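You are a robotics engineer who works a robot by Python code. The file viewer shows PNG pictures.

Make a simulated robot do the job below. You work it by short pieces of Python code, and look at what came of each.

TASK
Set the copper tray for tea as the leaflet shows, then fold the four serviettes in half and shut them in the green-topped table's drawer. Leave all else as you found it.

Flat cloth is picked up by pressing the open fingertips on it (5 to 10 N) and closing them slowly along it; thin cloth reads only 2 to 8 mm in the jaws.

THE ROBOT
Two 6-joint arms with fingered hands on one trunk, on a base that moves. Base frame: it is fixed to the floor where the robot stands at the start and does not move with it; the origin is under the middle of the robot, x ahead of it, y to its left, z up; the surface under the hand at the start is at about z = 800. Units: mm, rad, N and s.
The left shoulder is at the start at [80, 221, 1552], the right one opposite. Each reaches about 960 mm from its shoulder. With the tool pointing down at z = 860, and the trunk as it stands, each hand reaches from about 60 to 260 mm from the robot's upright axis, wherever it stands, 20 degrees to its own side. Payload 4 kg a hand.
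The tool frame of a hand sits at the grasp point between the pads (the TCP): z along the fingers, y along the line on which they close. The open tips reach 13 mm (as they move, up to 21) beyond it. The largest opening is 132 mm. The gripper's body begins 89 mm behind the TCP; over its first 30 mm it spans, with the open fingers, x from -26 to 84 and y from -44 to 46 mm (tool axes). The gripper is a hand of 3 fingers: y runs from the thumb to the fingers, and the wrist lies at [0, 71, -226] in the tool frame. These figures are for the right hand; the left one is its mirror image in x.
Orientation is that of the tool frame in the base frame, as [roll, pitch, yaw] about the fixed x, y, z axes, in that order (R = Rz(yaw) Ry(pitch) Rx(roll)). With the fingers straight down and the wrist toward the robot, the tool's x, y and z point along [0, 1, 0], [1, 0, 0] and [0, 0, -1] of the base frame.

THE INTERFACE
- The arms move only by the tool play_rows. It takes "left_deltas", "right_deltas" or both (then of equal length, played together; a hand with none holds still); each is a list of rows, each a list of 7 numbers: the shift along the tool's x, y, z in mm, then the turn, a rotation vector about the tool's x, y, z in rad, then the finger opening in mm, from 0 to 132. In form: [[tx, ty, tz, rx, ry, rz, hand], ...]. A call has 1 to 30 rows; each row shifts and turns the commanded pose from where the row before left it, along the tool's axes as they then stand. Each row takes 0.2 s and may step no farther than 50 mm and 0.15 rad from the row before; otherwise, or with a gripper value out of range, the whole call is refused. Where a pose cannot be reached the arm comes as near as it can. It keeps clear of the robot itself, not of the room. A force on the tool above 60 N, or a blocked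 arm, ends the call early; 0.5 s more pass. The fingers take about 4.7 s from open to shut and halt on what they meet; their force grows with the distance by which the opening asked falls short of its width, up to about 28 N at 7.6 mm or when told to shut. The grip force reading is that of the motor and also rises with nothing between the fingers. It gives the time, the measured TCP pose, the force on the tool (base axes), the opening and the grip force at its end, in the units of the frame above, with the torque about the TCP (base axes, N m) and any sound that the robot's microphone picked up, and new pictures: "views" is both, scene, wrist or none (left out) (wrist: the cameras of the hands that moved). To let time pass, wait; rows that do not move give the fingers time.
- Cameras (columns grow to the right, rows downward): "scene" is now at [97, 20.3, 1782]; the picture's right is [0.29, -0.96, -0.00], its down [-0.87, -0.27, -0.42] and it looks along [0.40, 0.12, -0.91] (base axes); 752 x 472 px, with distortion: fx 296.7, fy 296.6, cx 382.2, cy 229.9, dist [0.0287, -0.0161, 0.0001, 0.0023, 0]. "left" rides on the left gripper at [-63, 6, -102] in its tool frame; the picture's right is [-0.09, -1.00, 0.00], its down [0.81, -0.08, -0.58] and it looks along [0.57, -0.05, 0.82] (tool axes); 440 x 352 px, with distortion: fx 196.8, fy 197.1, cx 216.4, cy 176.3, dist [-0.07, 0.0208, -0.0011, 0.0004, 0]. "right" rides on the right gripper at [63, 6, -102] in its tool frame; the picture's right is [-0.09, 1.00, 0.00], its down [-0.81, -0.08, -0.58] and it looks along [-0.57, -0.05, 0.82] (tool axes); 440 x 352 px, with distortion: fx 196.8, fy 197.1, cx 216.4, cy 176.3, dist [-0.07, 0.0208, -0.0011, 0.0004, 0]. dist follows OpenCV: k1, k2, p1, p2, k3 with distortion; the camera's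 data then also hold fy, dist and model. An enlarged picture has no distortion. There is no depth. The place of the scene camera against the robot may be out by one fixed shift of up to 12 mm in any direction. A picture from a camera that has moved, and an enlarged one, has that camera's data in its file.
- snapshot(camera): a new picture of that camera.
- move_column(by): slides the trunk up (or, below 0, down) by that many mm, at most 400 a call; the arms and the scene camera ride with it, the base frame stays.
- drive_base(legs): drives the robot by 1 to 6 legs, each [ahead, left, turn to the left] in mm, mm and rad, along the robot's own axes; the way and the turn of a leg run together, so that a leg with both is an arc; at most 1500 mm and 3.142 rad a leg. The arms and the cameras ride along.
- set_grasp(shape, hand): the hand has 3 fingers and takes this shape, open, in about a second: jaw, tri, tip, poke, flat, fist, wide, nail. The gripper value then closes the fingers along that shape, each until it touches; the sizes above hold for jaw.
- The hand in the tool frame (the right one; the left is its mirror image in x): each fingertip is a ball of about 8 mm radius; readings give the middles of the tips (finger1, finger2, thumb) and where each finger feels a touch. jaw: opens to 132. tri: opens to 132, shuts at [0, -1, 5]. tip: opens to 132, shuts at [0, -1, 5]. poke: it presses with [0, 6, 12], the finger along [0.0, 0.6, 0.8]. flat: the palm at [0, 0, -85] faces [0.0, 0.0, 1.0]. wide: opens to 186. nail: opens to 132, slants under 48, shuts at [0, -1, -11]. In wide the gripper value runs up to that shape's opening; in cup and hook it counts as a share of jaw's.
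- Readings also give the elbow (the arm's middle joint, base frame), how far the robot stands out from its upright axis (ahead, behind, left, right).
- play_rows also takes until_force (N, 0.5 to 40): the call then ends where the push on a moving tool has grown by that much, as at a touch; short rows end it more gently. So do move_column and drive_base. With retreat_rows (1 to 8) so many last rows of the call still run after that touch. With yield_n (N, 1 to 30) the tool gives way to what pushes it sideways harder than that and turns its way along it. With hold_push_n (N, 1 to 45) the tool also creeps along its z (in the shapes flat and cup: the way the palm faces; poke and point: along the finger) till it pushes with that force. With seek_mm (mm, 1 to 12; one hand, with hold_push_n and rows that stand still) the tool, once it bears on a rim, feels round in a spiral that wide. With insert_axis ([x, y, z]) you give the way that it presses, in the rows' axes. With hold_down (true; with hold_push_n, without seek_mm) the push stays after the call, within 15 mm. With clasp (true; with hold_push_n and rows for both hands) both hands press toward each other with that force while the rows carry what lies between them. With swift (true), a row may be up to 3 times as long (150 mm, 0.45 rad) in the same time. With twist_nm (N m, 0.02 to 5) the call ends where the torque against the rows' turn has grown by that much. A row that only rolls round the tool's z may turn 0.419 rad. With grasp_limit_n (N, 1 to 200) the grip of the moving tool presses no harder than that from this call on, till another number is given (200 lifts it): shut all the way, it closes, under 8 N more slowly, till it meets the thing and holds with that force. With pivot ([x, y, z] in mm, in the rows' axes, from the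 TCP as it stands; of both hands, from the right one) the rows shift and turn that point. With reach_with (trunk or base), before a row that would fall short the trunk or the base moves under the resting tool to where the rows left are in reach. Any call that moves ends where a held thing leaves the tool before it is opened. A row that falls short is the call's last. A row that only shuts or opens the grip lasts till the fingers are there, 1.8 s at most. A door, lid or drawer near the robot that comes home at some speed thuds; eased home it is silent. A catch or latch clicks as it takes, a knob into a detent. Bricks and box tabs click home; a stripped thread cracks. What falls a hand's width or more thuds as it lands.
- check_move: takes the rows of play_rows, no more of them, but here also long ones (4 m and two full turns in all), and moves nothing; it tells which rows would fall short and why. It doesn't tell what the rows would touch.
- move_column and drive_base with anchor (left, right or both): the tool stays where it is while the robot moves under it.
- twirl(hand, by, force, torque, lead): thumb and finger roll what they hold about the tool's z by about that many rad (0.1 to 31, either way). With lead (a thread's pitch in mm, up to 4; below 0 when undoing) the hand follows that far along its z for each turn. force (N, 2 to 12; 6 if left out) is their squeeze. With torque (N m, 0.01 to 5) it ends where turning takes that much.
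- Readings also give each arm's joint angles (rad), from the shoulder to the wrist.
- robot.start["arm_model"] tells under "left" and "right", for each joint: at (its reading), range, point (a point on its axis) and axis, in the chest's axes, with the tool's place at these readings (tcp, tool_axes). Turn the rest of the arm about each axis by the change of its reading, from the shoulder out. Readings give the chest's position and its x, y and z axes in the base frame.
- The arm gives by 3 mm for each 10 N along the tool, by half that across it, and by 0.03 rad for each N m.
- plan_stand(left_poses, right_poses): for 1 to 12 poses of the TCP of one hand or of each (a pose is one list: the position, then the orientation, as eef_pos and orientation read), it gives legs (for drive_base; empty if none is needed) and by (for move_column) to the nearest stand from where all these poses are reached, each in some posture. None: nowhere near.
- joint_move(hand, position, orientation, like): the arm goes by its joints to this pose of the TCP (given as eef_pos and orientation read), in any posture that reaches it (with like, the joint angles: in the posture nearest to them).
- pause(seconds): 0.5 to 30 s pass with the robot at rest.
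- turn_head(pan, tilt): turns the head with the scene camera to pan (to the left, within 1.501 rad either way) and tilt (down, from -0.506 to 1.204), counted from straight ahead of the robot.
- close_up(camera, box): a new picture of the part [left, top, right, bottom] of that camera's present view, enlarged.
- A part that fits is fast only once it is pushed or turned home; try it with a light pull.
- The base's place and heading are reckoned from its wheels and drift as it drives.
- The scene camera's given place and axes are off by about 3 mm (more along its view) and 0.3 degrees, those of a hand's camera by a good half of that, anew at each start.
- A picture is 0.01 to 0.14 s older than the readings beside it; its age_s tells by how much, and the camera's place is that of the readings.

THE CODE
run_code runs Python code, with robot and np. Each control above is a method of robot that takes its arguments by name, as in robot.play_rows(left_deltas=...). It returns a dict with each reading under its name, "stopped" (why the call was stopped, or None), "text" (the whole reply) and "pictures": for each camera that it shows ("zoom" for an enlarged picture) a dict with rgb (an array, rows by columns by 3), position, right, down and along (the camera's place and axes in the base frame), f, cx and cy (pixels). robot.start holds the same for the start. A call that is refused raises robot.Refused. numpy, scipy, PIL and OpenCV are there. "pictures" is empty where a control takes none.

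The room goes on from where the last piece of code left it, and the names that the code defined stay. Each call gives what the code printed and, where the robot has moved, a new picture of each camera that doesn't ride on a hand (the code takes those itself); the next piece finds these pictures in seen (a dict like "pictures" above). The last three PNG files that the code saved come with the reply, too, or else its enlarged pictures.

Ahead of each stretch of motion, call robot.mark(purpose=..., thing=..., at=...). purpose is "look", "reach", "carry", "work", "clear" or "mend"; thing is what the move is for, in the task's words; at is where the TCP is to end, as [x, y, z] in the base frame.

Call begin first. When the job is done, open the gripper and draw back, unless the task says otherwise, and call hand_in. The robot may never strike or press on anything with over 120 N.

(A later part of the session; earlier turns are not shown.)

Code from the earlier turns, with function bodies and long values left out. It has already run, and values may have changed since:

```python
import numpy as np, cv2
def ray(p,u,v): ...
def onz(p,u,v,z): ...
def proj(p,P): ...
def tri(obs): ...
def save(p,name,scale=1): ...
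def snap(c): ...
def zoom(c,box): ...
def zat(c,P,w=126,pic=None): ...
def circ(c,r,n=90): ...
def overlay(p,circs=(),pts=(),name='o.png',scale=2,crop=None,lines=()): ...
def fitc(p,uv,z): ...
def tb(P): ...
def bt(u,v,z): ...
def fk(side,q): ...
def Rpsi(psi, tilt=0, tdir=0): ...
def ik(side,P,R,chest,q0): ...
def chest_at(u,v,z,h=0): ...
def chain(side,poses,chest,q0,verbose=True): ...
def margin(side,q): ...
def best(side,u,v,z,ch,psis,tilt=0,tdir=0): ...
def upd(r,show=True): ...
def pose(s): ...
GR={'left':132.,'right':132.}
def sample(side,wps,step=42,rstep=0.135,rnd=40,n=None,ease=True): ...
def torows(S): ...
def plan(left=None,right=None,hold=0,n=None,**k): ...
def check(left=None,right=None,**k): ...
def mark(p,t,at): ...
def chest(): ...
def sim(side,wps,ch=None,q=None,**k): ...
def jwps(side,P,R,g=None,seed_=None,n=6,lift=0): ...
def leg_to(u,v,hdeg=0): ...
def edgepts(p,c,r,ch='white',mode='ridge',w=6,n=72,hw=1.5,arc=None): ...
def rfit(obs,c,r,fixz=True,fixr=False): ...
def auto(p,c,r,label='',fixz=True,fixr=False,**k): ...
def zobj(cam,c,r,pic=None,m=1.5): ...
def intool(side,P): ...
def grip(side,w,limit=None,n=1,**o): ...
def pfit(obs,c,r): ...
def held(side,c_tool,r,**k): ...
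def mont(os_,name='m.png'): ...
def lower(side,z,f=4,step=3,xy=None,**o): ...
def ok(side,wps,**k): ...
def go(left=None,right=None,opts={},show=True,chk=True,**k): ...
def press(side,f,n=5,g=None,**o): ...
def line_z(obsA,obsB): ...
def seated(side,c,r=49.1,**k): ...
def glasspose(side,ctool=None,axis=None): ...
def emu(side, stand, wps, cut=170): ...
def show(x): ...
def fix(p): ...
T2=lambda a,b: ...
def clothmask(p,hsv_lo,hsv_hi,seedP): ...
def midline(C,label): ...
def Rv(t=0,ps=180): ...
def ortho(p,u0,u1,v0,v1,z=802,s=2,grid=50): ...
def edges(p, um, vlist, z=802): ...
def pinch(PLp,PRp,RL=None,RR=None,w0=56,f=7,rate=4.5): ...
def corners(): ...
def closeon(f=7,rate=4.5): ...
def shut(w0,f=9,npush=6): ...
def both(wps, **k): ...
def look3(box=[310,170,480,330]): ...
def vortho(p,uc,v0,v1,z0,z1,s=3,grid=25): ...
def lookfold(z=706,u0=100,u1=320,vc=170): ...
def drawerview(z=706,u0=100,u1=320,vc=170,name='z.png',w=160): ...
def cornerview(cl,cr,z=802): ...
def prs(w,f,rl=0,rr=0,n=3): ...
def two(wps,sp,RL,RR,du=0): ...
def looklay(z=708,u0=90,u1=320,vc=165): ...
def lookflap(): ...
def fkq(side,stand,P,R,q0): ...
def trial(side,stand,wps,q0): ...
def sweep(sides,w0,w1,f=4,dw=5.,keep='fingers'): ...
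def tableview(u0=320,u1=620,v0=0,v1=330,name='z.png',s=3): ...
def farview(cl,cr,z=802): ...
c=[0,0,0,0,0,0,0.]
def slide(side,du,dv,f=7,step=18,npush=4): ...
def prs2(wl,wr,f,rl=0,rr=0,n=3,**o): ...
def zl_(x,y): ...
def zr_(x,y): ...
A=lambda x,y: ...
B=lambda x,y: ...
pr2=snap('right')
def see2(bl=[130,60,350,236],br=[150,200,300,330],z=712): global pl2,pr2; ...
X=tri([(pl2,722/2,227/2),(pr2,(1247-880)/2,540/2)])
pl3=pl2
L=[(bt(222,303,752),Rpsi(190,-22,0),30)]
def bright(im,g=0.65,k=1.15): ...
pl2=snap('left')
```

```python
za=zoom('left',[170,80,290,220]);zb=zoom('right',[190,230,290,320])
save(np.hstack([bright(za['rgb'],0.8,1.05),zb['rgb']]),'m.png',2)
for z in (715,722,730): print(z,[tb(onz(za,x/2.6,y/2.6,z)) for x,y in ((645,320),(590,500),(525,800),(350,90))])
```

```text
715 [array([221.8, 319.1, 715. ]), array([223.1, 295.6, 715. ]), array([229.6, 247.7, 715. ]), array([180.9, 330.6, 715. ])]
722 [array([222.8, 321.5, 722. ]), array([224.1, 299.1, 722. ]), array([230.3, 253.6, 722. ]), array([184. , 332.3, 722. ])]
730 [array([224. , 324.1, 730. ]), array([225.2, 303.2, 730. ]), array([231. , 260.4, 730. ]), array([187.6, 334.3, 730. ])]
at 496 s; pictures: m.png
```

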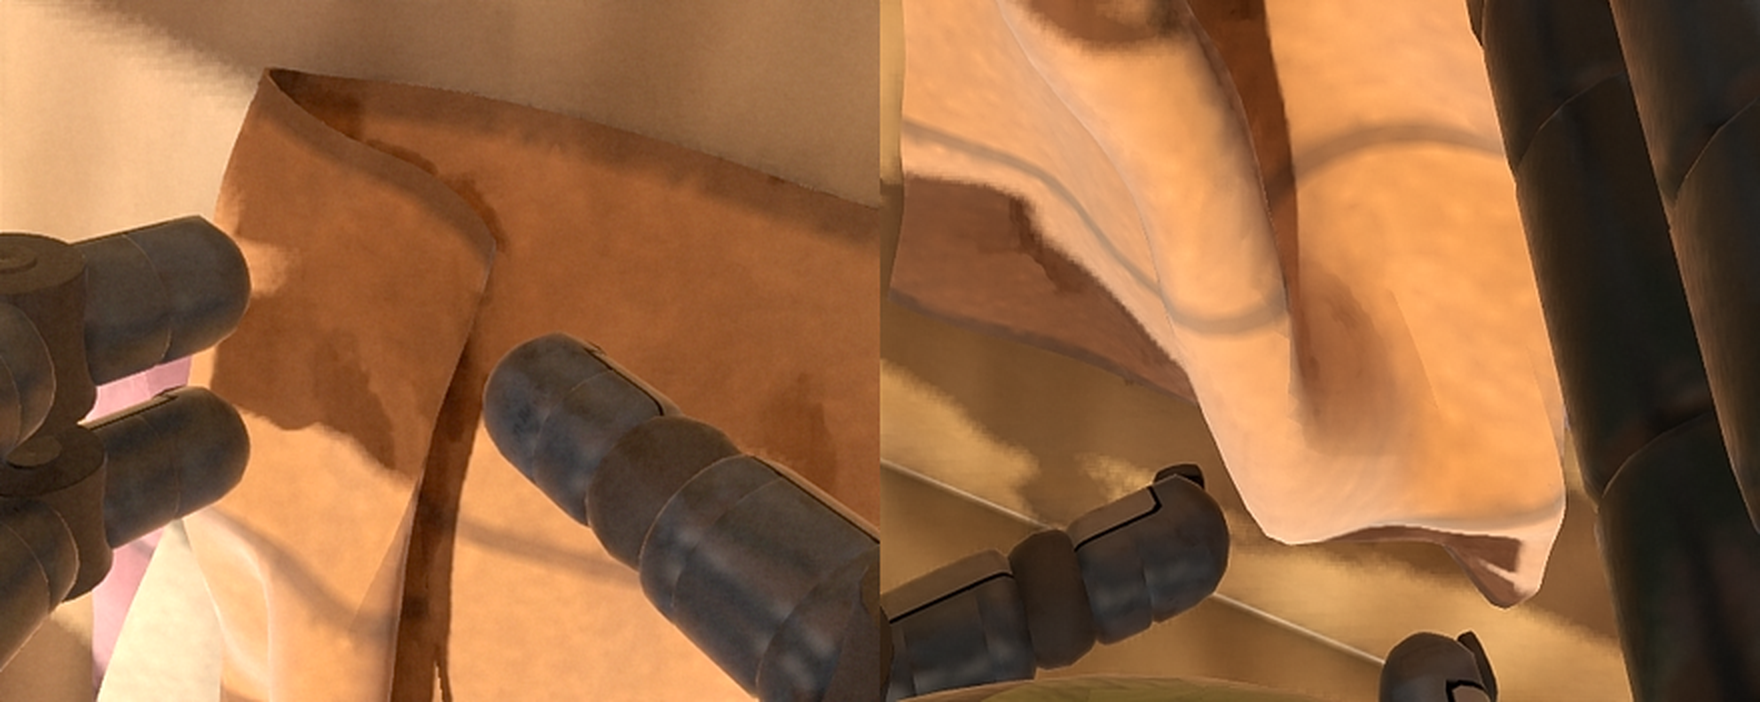

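```python
for nm,o in dict(stripe_crest=[(za,385/2,637/2),(zb,(1185-880)/2,320/2)],fold_end=[(za,268/2,70/2),(zb,(1510-880)/2,606/2)],stripe_bottom=[(za,560/2,560/2),(zb,(1060-880)/2,200/2)]).items():
    X=tri(o);print(nm,tb(X[0]),X[1])
X=tri([(za,497/2,245/2),(pl3,497/2,232/2)]);print('crest end',tb(X[0]),X[1])
X=tri([(za,268/2,70/2),(pl3,409/2,165/2)]);print('fold end',tb(X[0]),X[1])
```

```text
stripe_crest [239.4 256.3 732.9] [9.6, 9.6]
fold_end [184.4 331.7 719.6] [1.4, 1.4]
stripe_bottom [263.  269.4 712. ] [12.4, 12.4]
crest end [221.7 317.7 712.9] [0.9, 0.9]
fold end [183.5 332.2 721.3] [0.2, 0.2]
at 496 s; pictures: none, as the robot has not moved
```

```python
mark('mend','orange serviette',bt(222,286,735))
go([(bt(222,286,735),Rpsi(190,-17,0),28)],None,step=9)
save(bright(zoom('left',[170,80,290,220])['rgb']),'z.png',2)
r=robot.play_rows(left_deltas=[c,c],grasp_limit_n=200);GR['left']=0.;upd(r);print(r['left_fingertips'])
save(bright(zoom('left',[170,80,290,220])['rgb']),'o.png',2)
save(zoom('right',[190,230,290,320]),'m.png',2)
```

```text
t 496.8 stopped: None
  left [222.  286.3 734.8] psi -169.8 tilt 16.9 w 27.5 gf 0.0 F [0.3, 0.4, 0.0]
  right [263.3 112.9 747. ] psi -169.7 tilt 18.3 w 8.5 gf 28.1 F [0.3, 0.0, -0.2]
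t 498.8 stopped: None
  left [221.7 285.9 734.8] psi -169.8 tilt 16.9 w 0.0 gf 27.7 F [0.2, 0.2, 0.2]
  right [263.3 112.9 747. ] psi -169.7 tilt 18.3 w 8.5 gf 28.0 F [0.6, 0.1, -0.2]
[[-11.8, 2.7, 5.4], [12.9, 5.0, 5.1], [-0.1, -5.6, 4.0]]
at 499 s; pictures: scene, z.png, o.png, m.png
```

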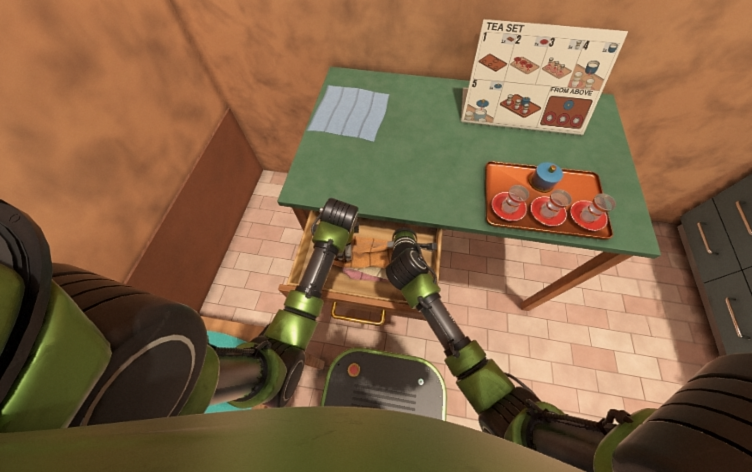

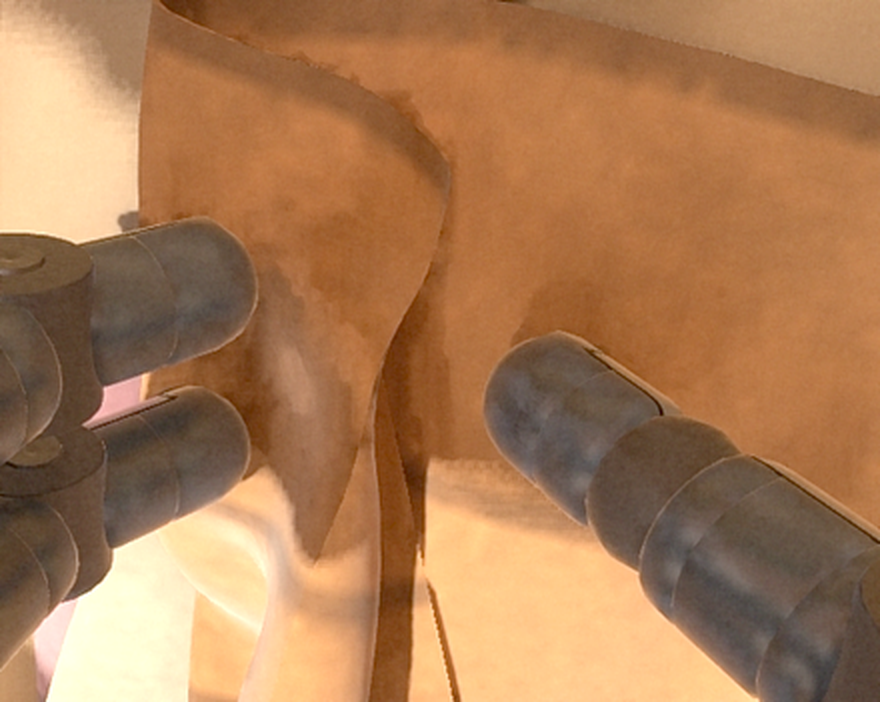

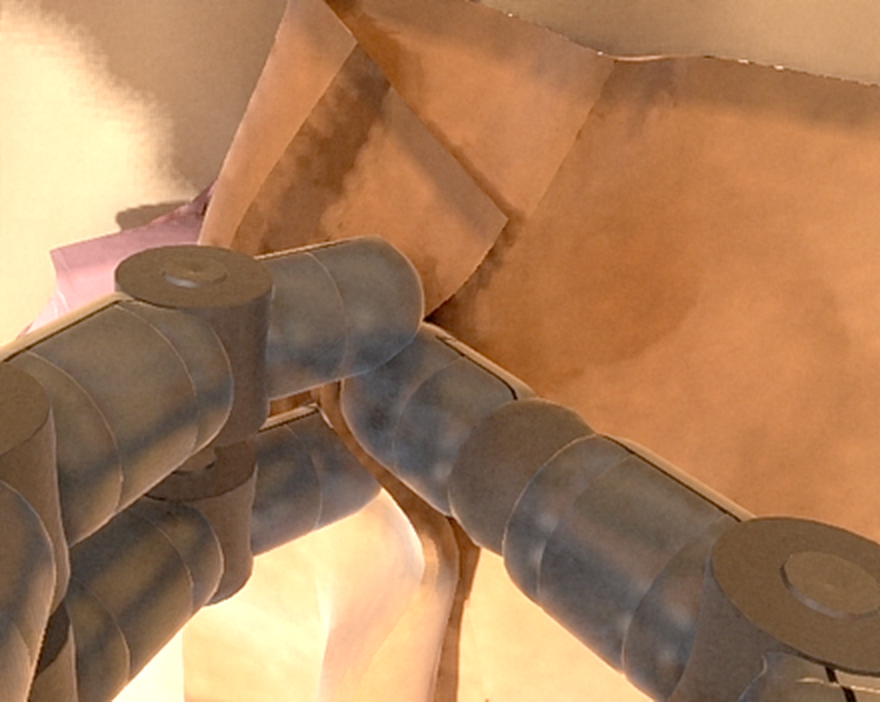

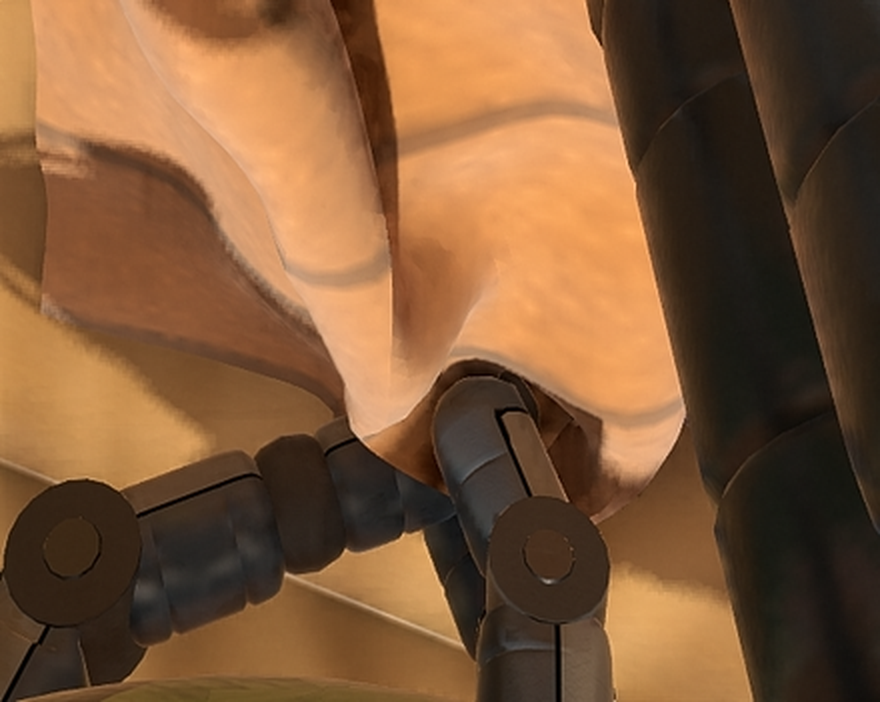

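```python
mark('mend','orange serviette',bt(236,288,792))
go([(bt(236,288,792),Rpsi(190,-12,0),0)],None,step=14,hold=2)
see2(bl=[150,80,330,260],br=[150,210,300,335])
```

```text
t 500.5 stopped: None
  left [236.3 287.8 791.7] psi -169.7 tilt 12.1 w 0.0 gf 28.1 F [-0.1, 0.3, -0.4]
  right [263.3 112.9 746.9] psi -169.7 tilt 18.3 w 8.5 gf 28.5 F [0.2, 0.1, -0.4]
at 503 s; pictures: scene, m.png, o.png, z.png
```

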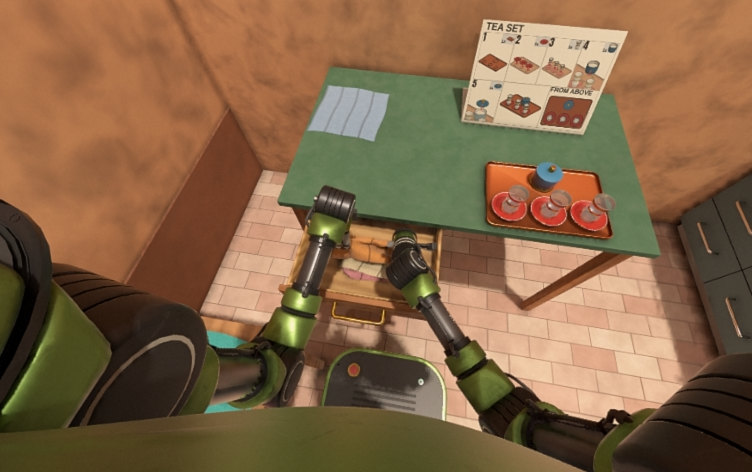

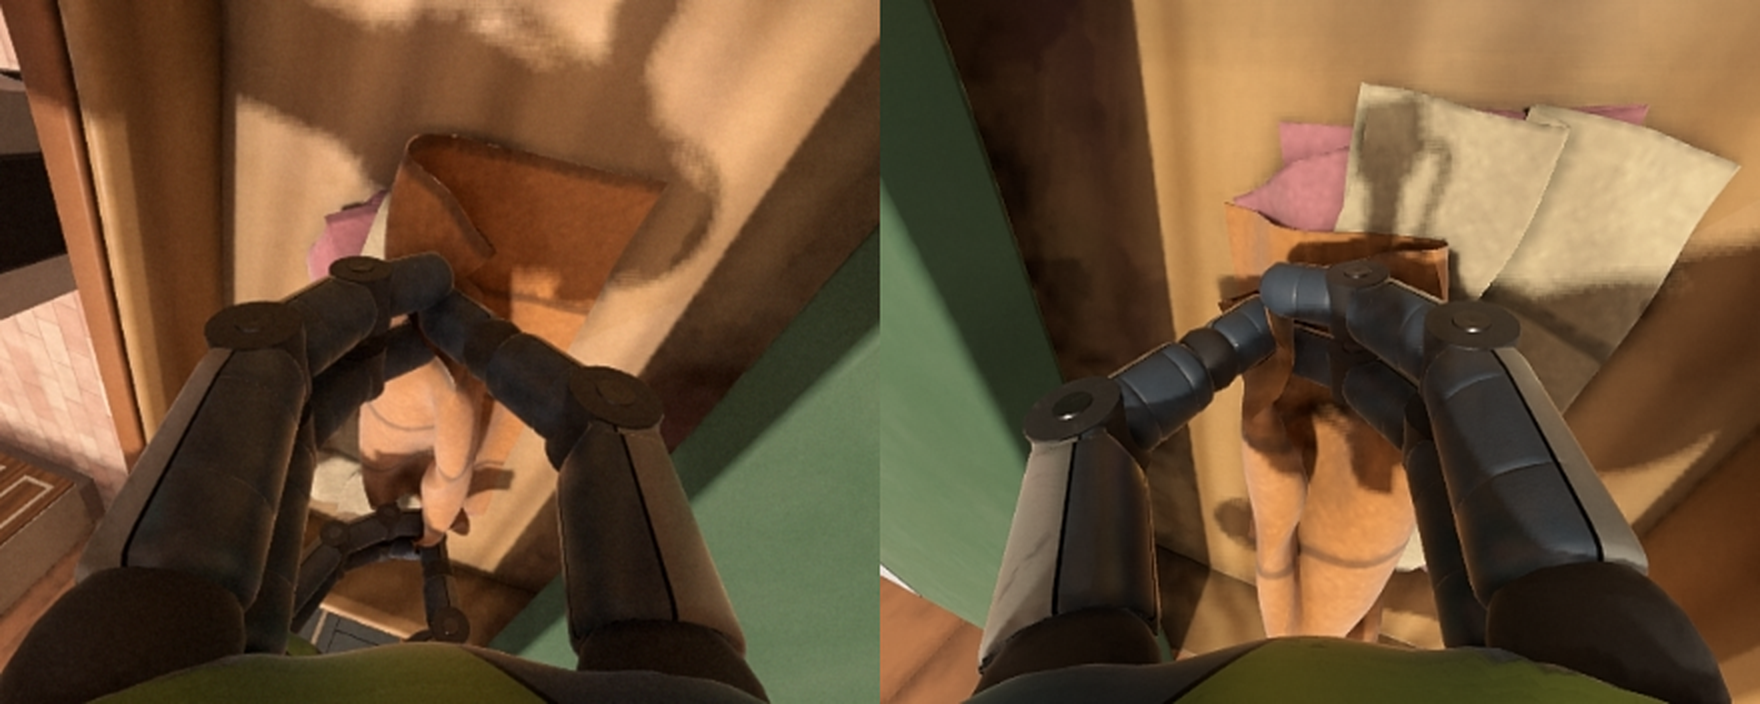

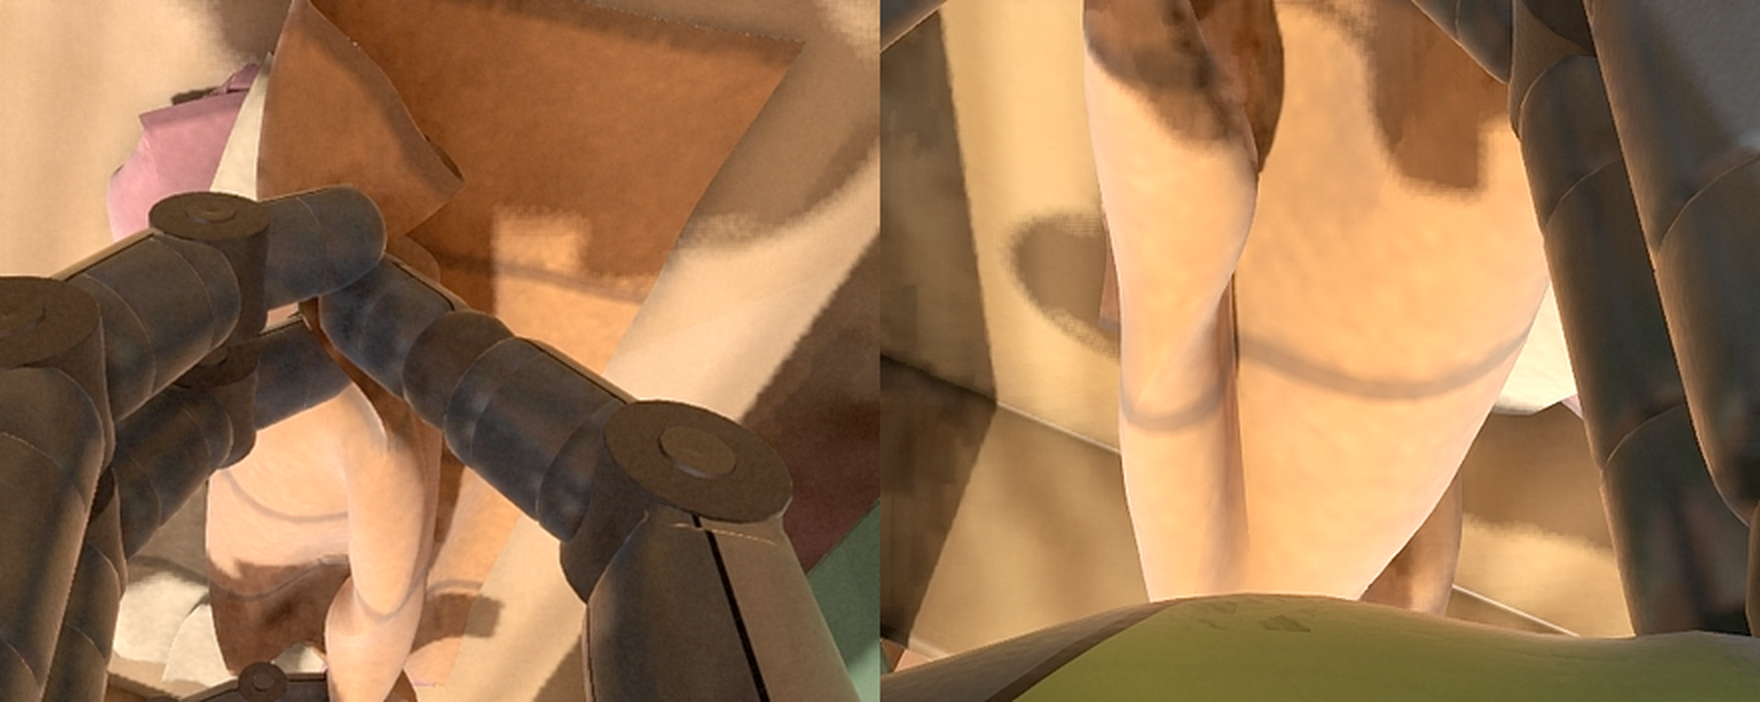

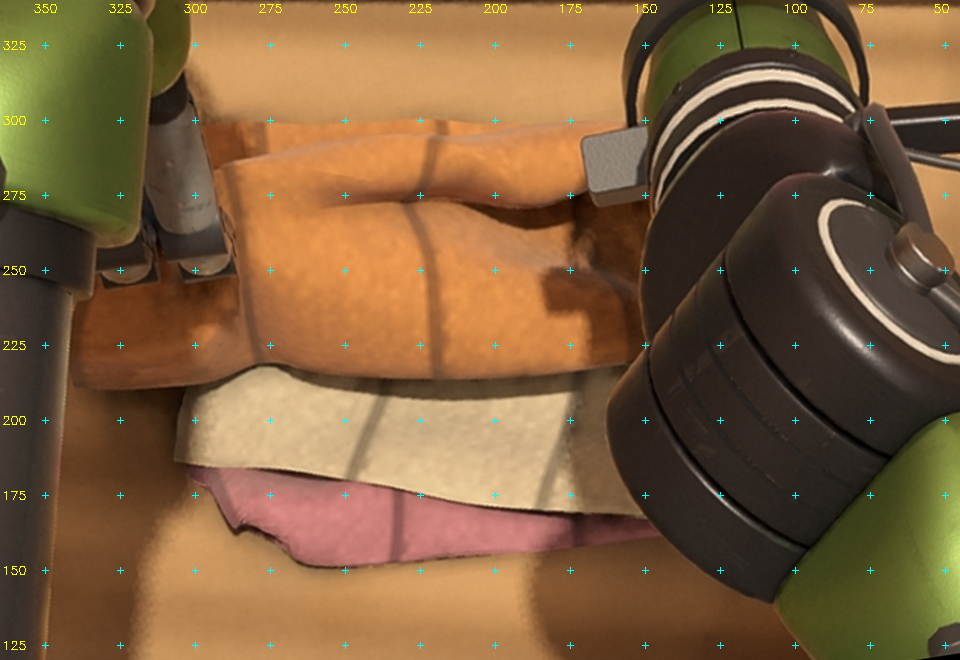

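```python
za=zoom('left',[200,105,280,185]);zb=zoom('left',[195,160,275,260])
save(np.hstack([bright(za['rgb'],0.6,1.25),bright(zb['rgb'],0.8,1.05)]),'m.png',2)
ps=fix(snap('scene'));c0=np.array(proj(ps,bt(255,280,760))).ravel()
zs=fix(zoom('scene',[int(c0[0]-28),int(c0[1]-18),int(c0[0]+28),int(c0[1]+18)]));save(zs,'z.png',1.5)
```

```text
at 504 s; pictures: m.png, z.png
```

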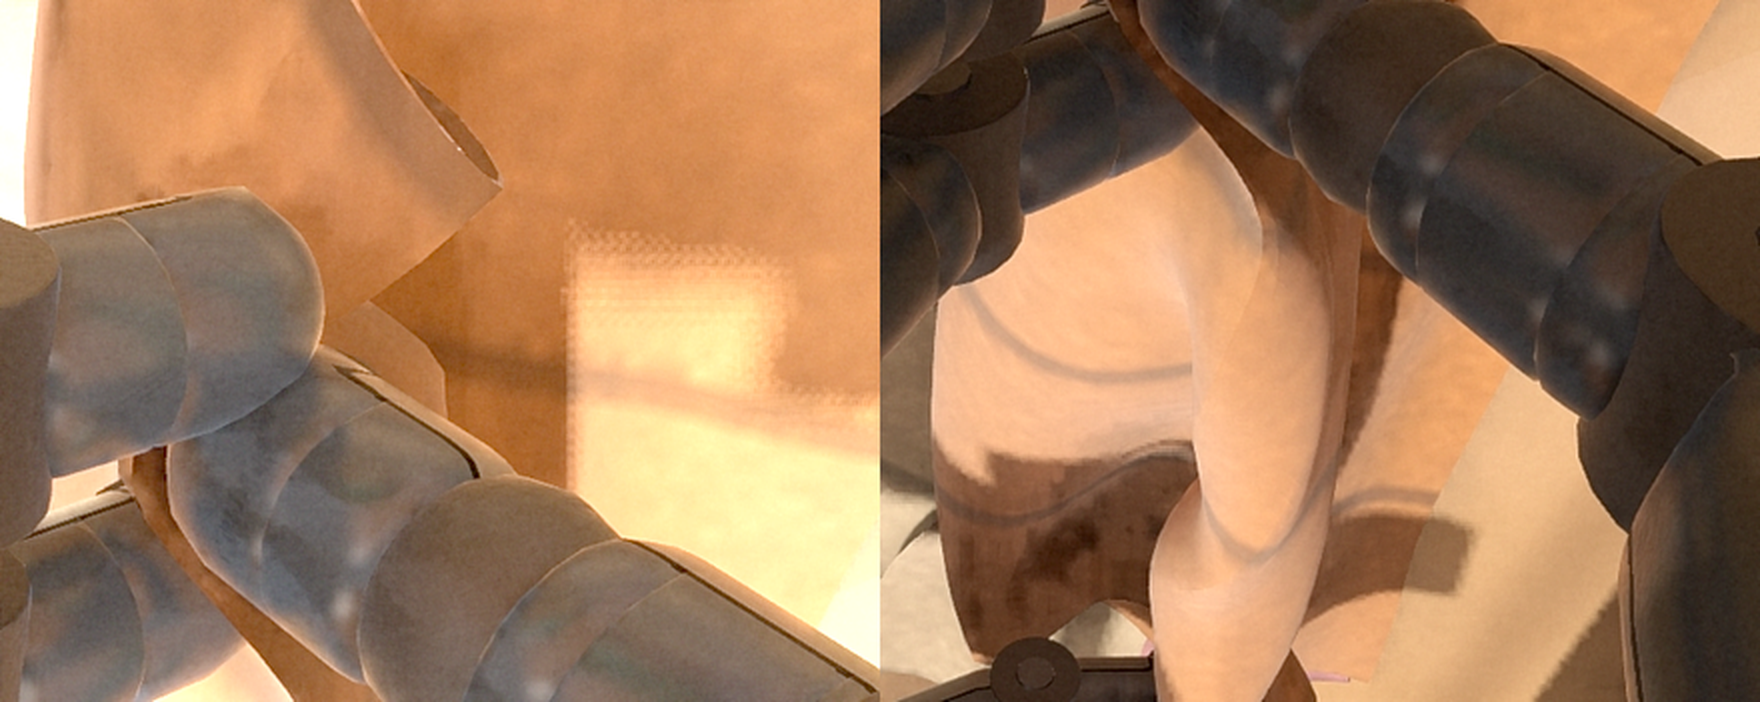

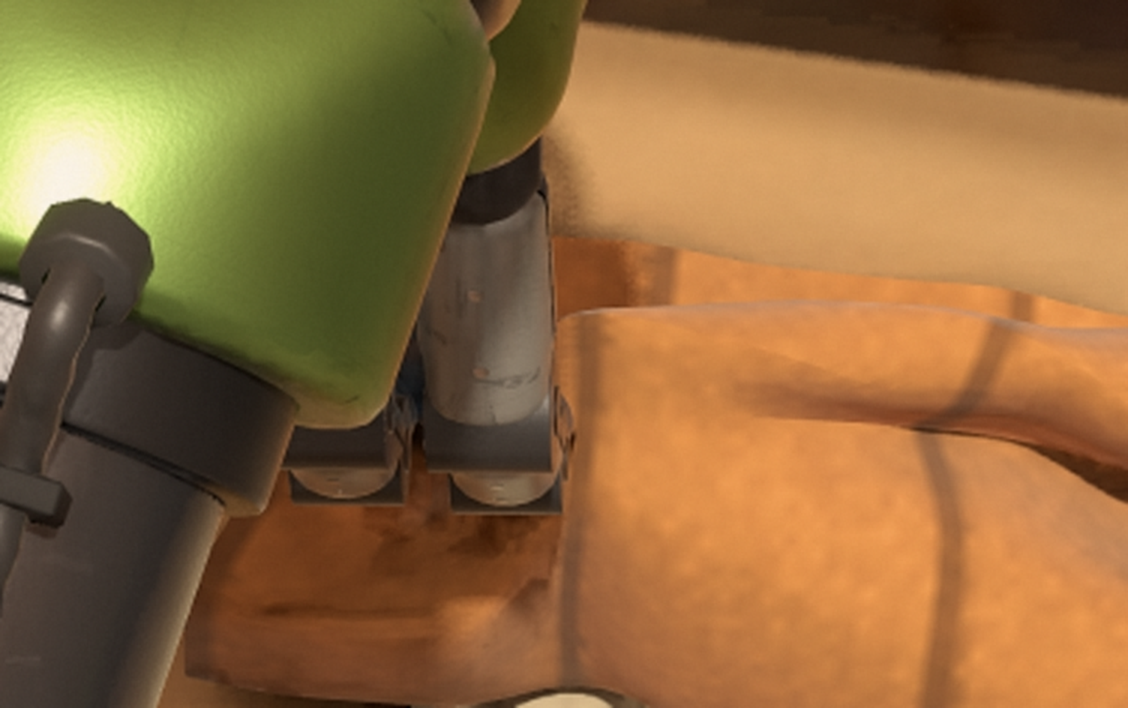

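```python
for z in (720,735,750,765): print(z,'corner',tb(onz(za,440/2,370/2,z)),'crest end',tb(onz(za,500/2,185/2,z)))
za0=za
go([(bt(252,288,818),Rpsi(190,-10,0),0)],None,step=12,hold=2)
za=zoom('left',[190,95,290,195]);zb=zoom('left',[195,160,275,260])
save(np.hstack([bright(za['rgb'],0.6,1.25),bright(zb['rgb'],0.8,1.05)]),'o.png',2)
save(np.hstack([snap('left')['rgb'],snap('right')['rgb']]),'m.png',2)
```

```text
720 corner [247.9 274.5 720. ] crest end [246.9 296.  720. ]
735 corner [247.2 280.9 735. ] crest end [246.3 300.6 735. ]
750 corner [246.5 287.4 750. ] crest end [245.7 305.2 750. ]
765 corner [245.9 293.8 765. ] crest end [245.1 309.8 765. ]
t 504.9 stopped: None
  left [252.3 287.9 818.1] psi -169.9 tilt 10.0 w 0.0 gf 28.3 F [-0.1, 0.7, -0.6]
  right [263.3 112.9 747. ] psi -169.7 tilt 18.3 w 8.5 gf 28.1 F [0.4, 0.1, 0.1]
at 506 s; pictures: scene, o.png, m.png
```

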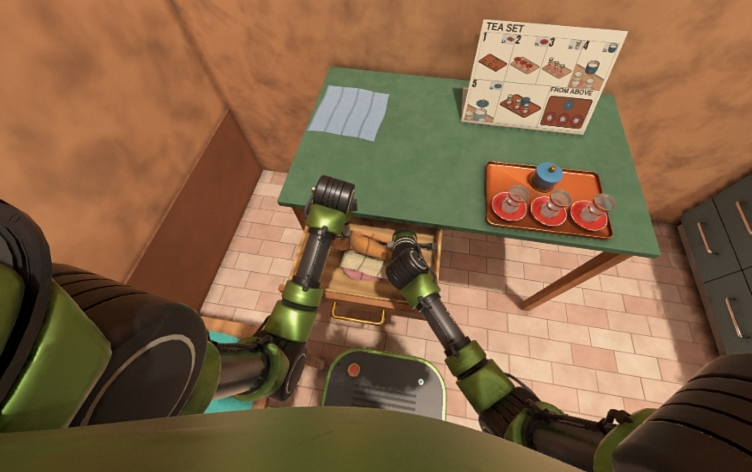

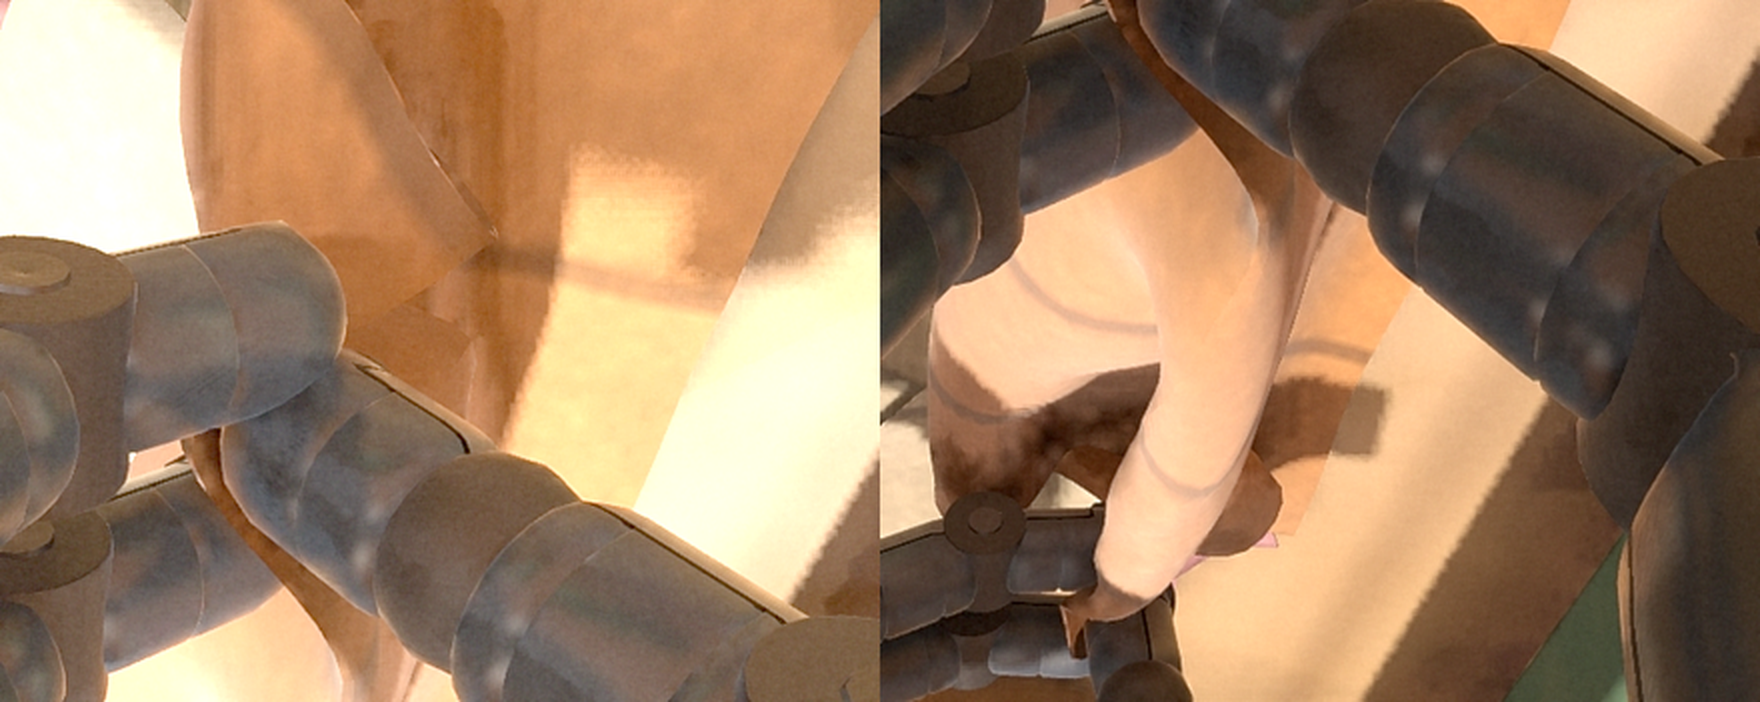

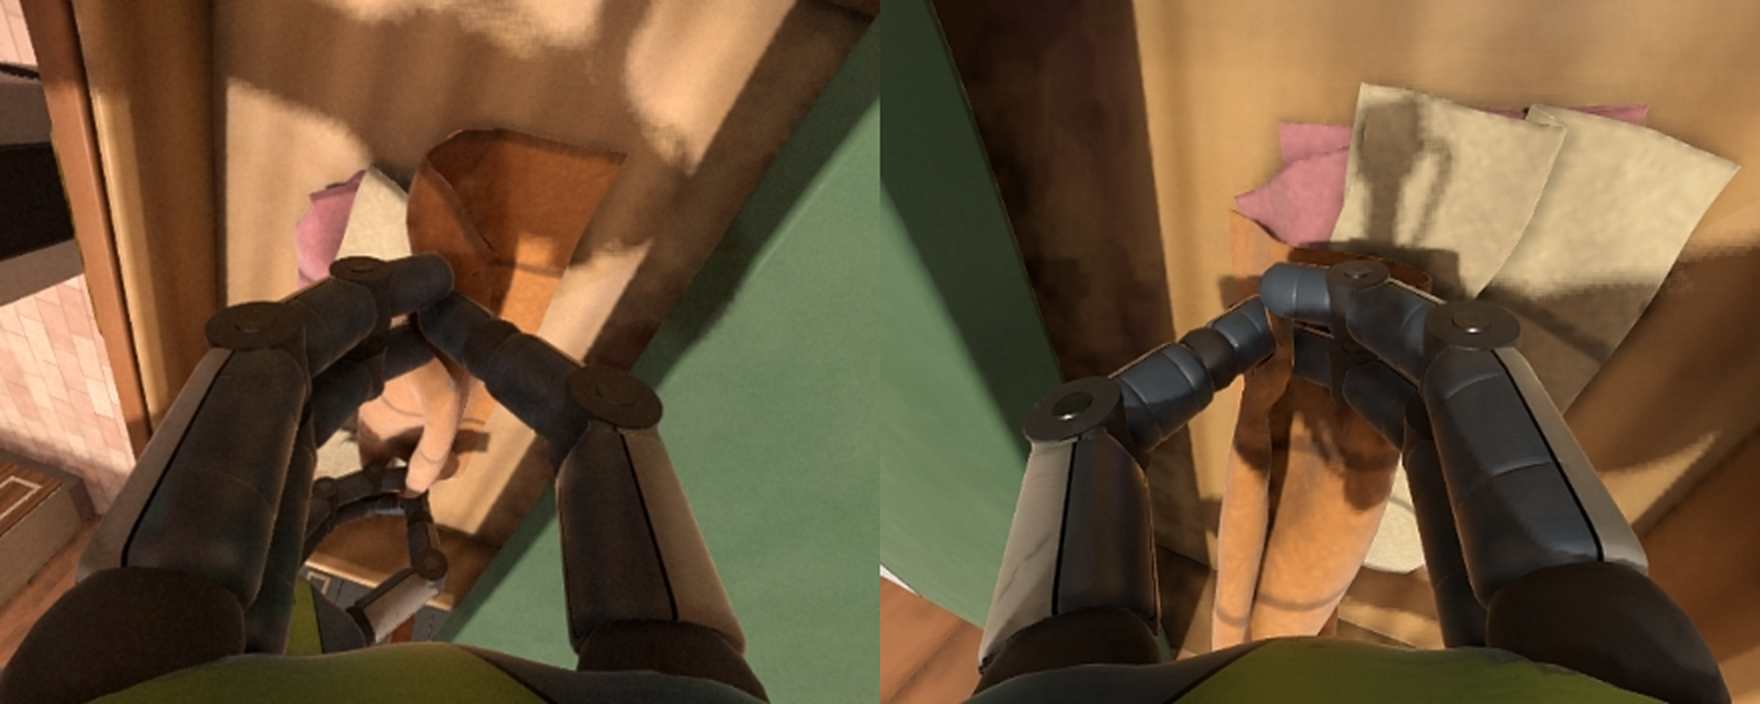

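```python
mark('work','orange serviette',bt(142,104,789))
L=[(bt(232,287,806),Rpsi(189,-9,0),0),(bt(208,285,787),Rpsi(188,-9,0),0),(bt(184,283,768),Rpsi(186,-9,0),0)]
Rr=[(bt(236,110,788),Rpsi(188,9,0),0),(bt(190,106,803),Rpsi(186,0,0),0),(bt(142,104,789),Rpsi(184,-9,0),0)]
def dists(L,Rr,**k):
    p=plan(L,Rr,**k);n=len(p['left_deltas'])
    print([round(float(np.linalg.norm(a[0]-b[0]))) for a,b in zip(sample('left',L,n=n,**k),sample('right',Rr,n=n,**k))])
dists(L,Rr,step=15,rnd=20)
go(L,Rr,step=15,rnd=20,hold=1)
looklay(708,100,340,205)
```

```text
[189, 186, 182, 179, 178, 178, 178, 180, 181, 183, 184, 185]
t 508.3 stopped: None
  left [183.6 282.8 768. ] psi -173.9 tilt 9.1 w 0.0 gf 27.6 F [0.6, -0.1, -0.1]
  right [142.2 103.8 789.3] psi -175.7 tilt 9.2 w 8.8 gf 28.1 F [0.1, -0.6, 0.3]
at 509 s; pictures: scene, m.png, o.png, z.png
```

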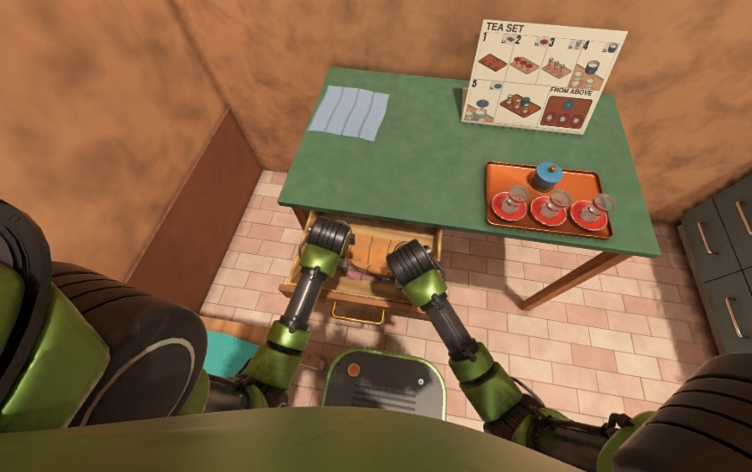

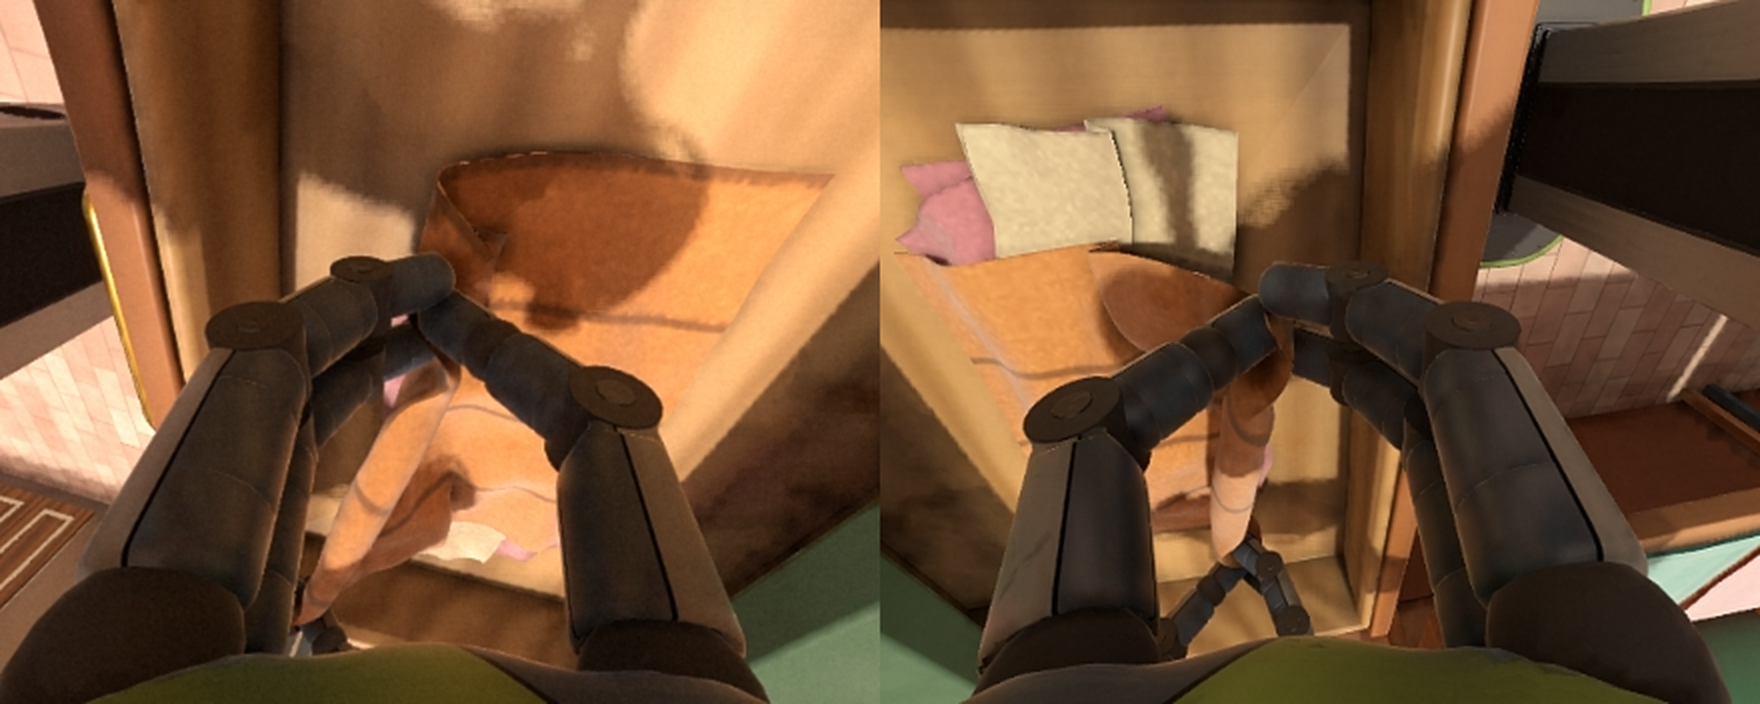

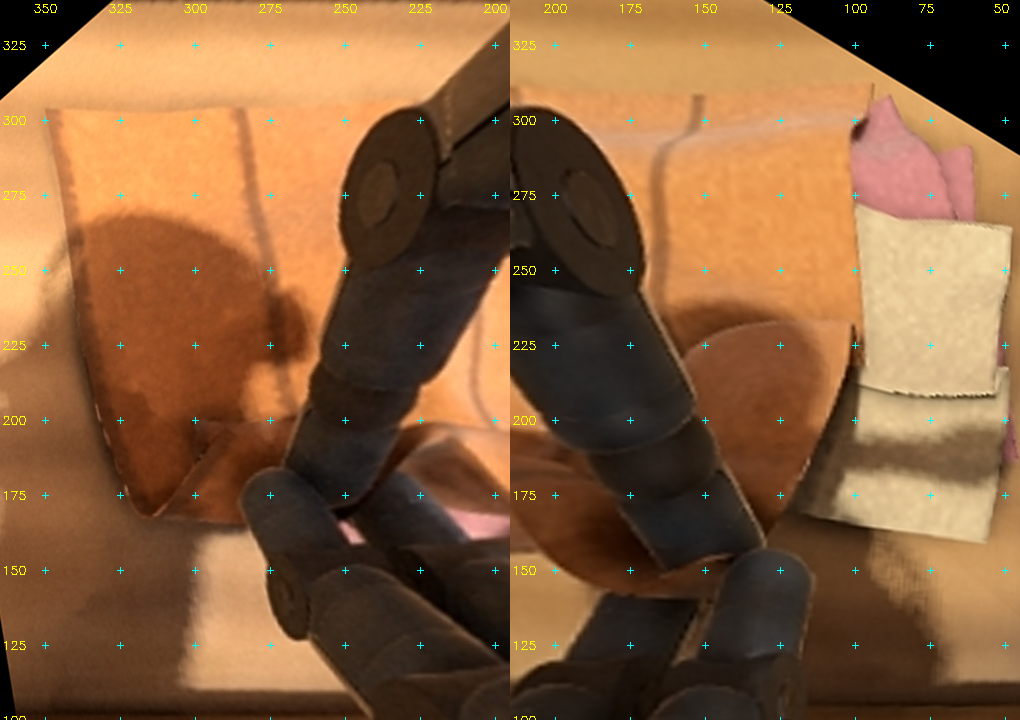

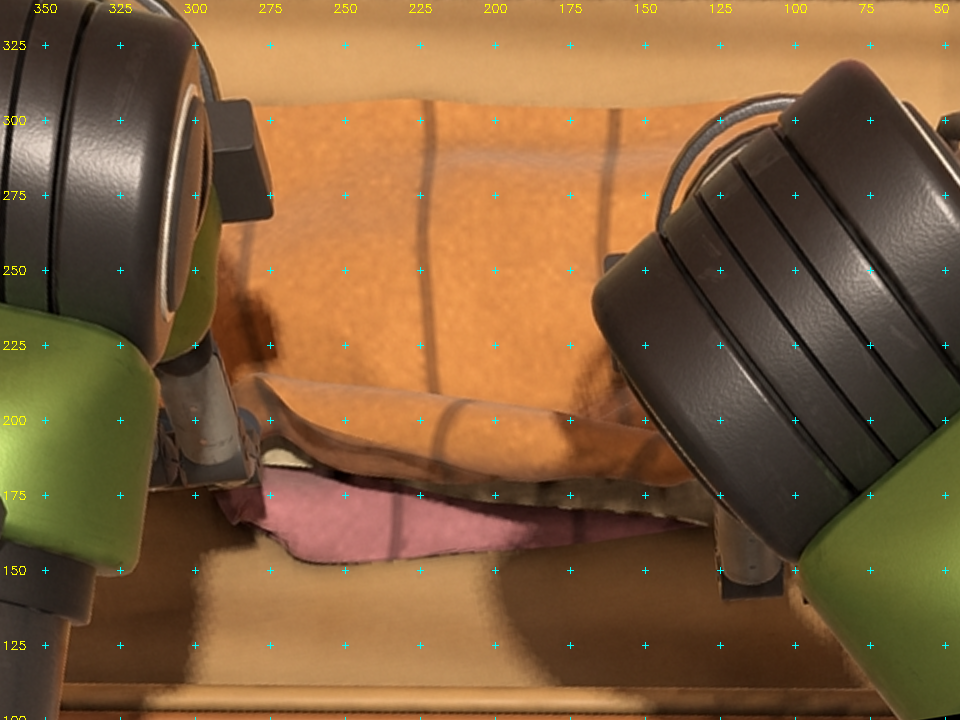

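```python
za=zoom('right',[70,90,210,200]);zb=zoom('left',[140,220,290,320])
save(np.hstack([bright(za['rgb'],0.8,1.05),bright(zb['rgb'],0.8,1.05)]),'o.png',2)
save(bright(zoom('left',[190,65,290,175])['rgb'],0.6,1.25),'m.png',2)
```

```text
at 509 s; pictures: o.png, m.png
```

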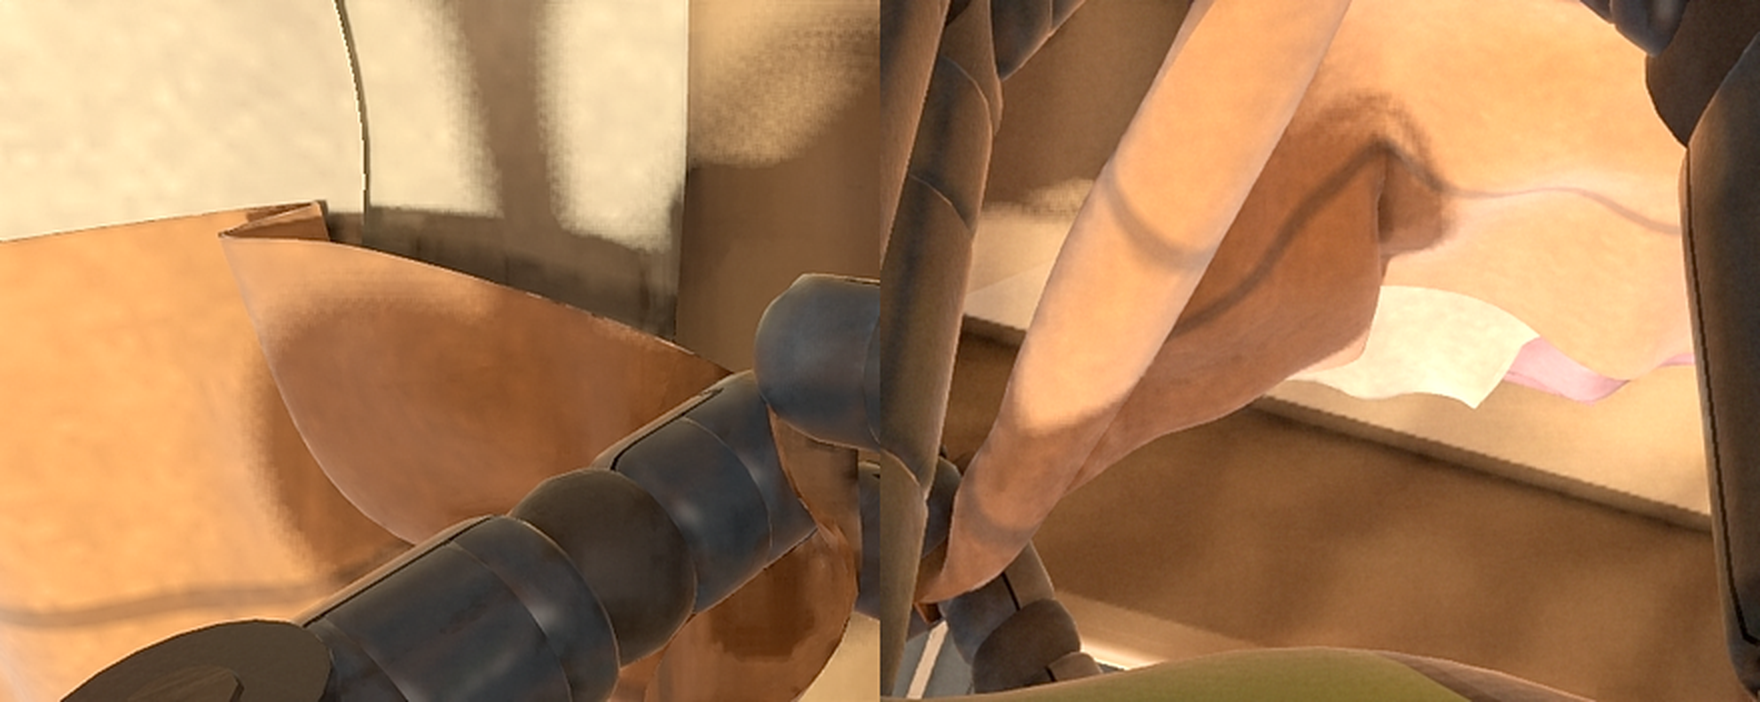

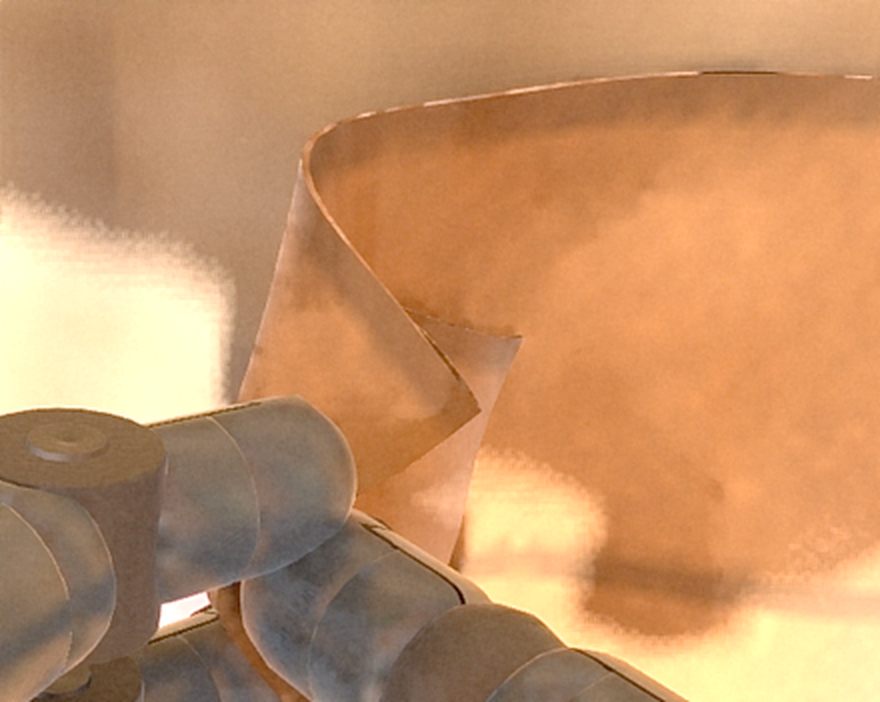

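```python
mark('work','orange serviette',bt(124,106,783))
L=[(bt(178,277,773),Rpsi(185,-9,0),0),(bt(181,281,768),Rpsi(185,-9,0),0)]
Rr=[(bt(111,106,815),Rpsi(183,-12,0),0),(bt(124,106,783),Rpsi(183,-12,0),0)]
dists(L,Rr,step=10,rnd=3)
check(L,Rr,step=10,rnd=3)
go(L,Rr,step=10,rnd=3,hold=1)
looklay(708,100,340,205)
```

```text
[185, 184, 185, 186, 188, 189, 186, 185, 184, 185]
9 rows: every row is in reach
left fingertips at the last pose, as now bent (base frame): [[225.0, 258.0, 764.0], [221.0, 234.0, 763.0], [231.0, 246.0, 763.0]]
right fingertips at the last pose, as now bent (base frame): [[145.0, 71.0, 782.0], [146.0, 95.0, 780.0], [154.0, 82.0, 778.0]]
t 511.8 stopped: None
  left [181.4 281.8 767.7] psi -174.9 tilt 8.7 w 0.0 gf 28.0 F [0.1, 0.2, -0.4]
  right [123.9 105.9 783.1] psi -177.1 tilt 11.8 w 8.8 gf 28.5 F [-0.5, -0.4, 0.5]
at 512 s; pictures: scene, m.png, o.png, z.png
```

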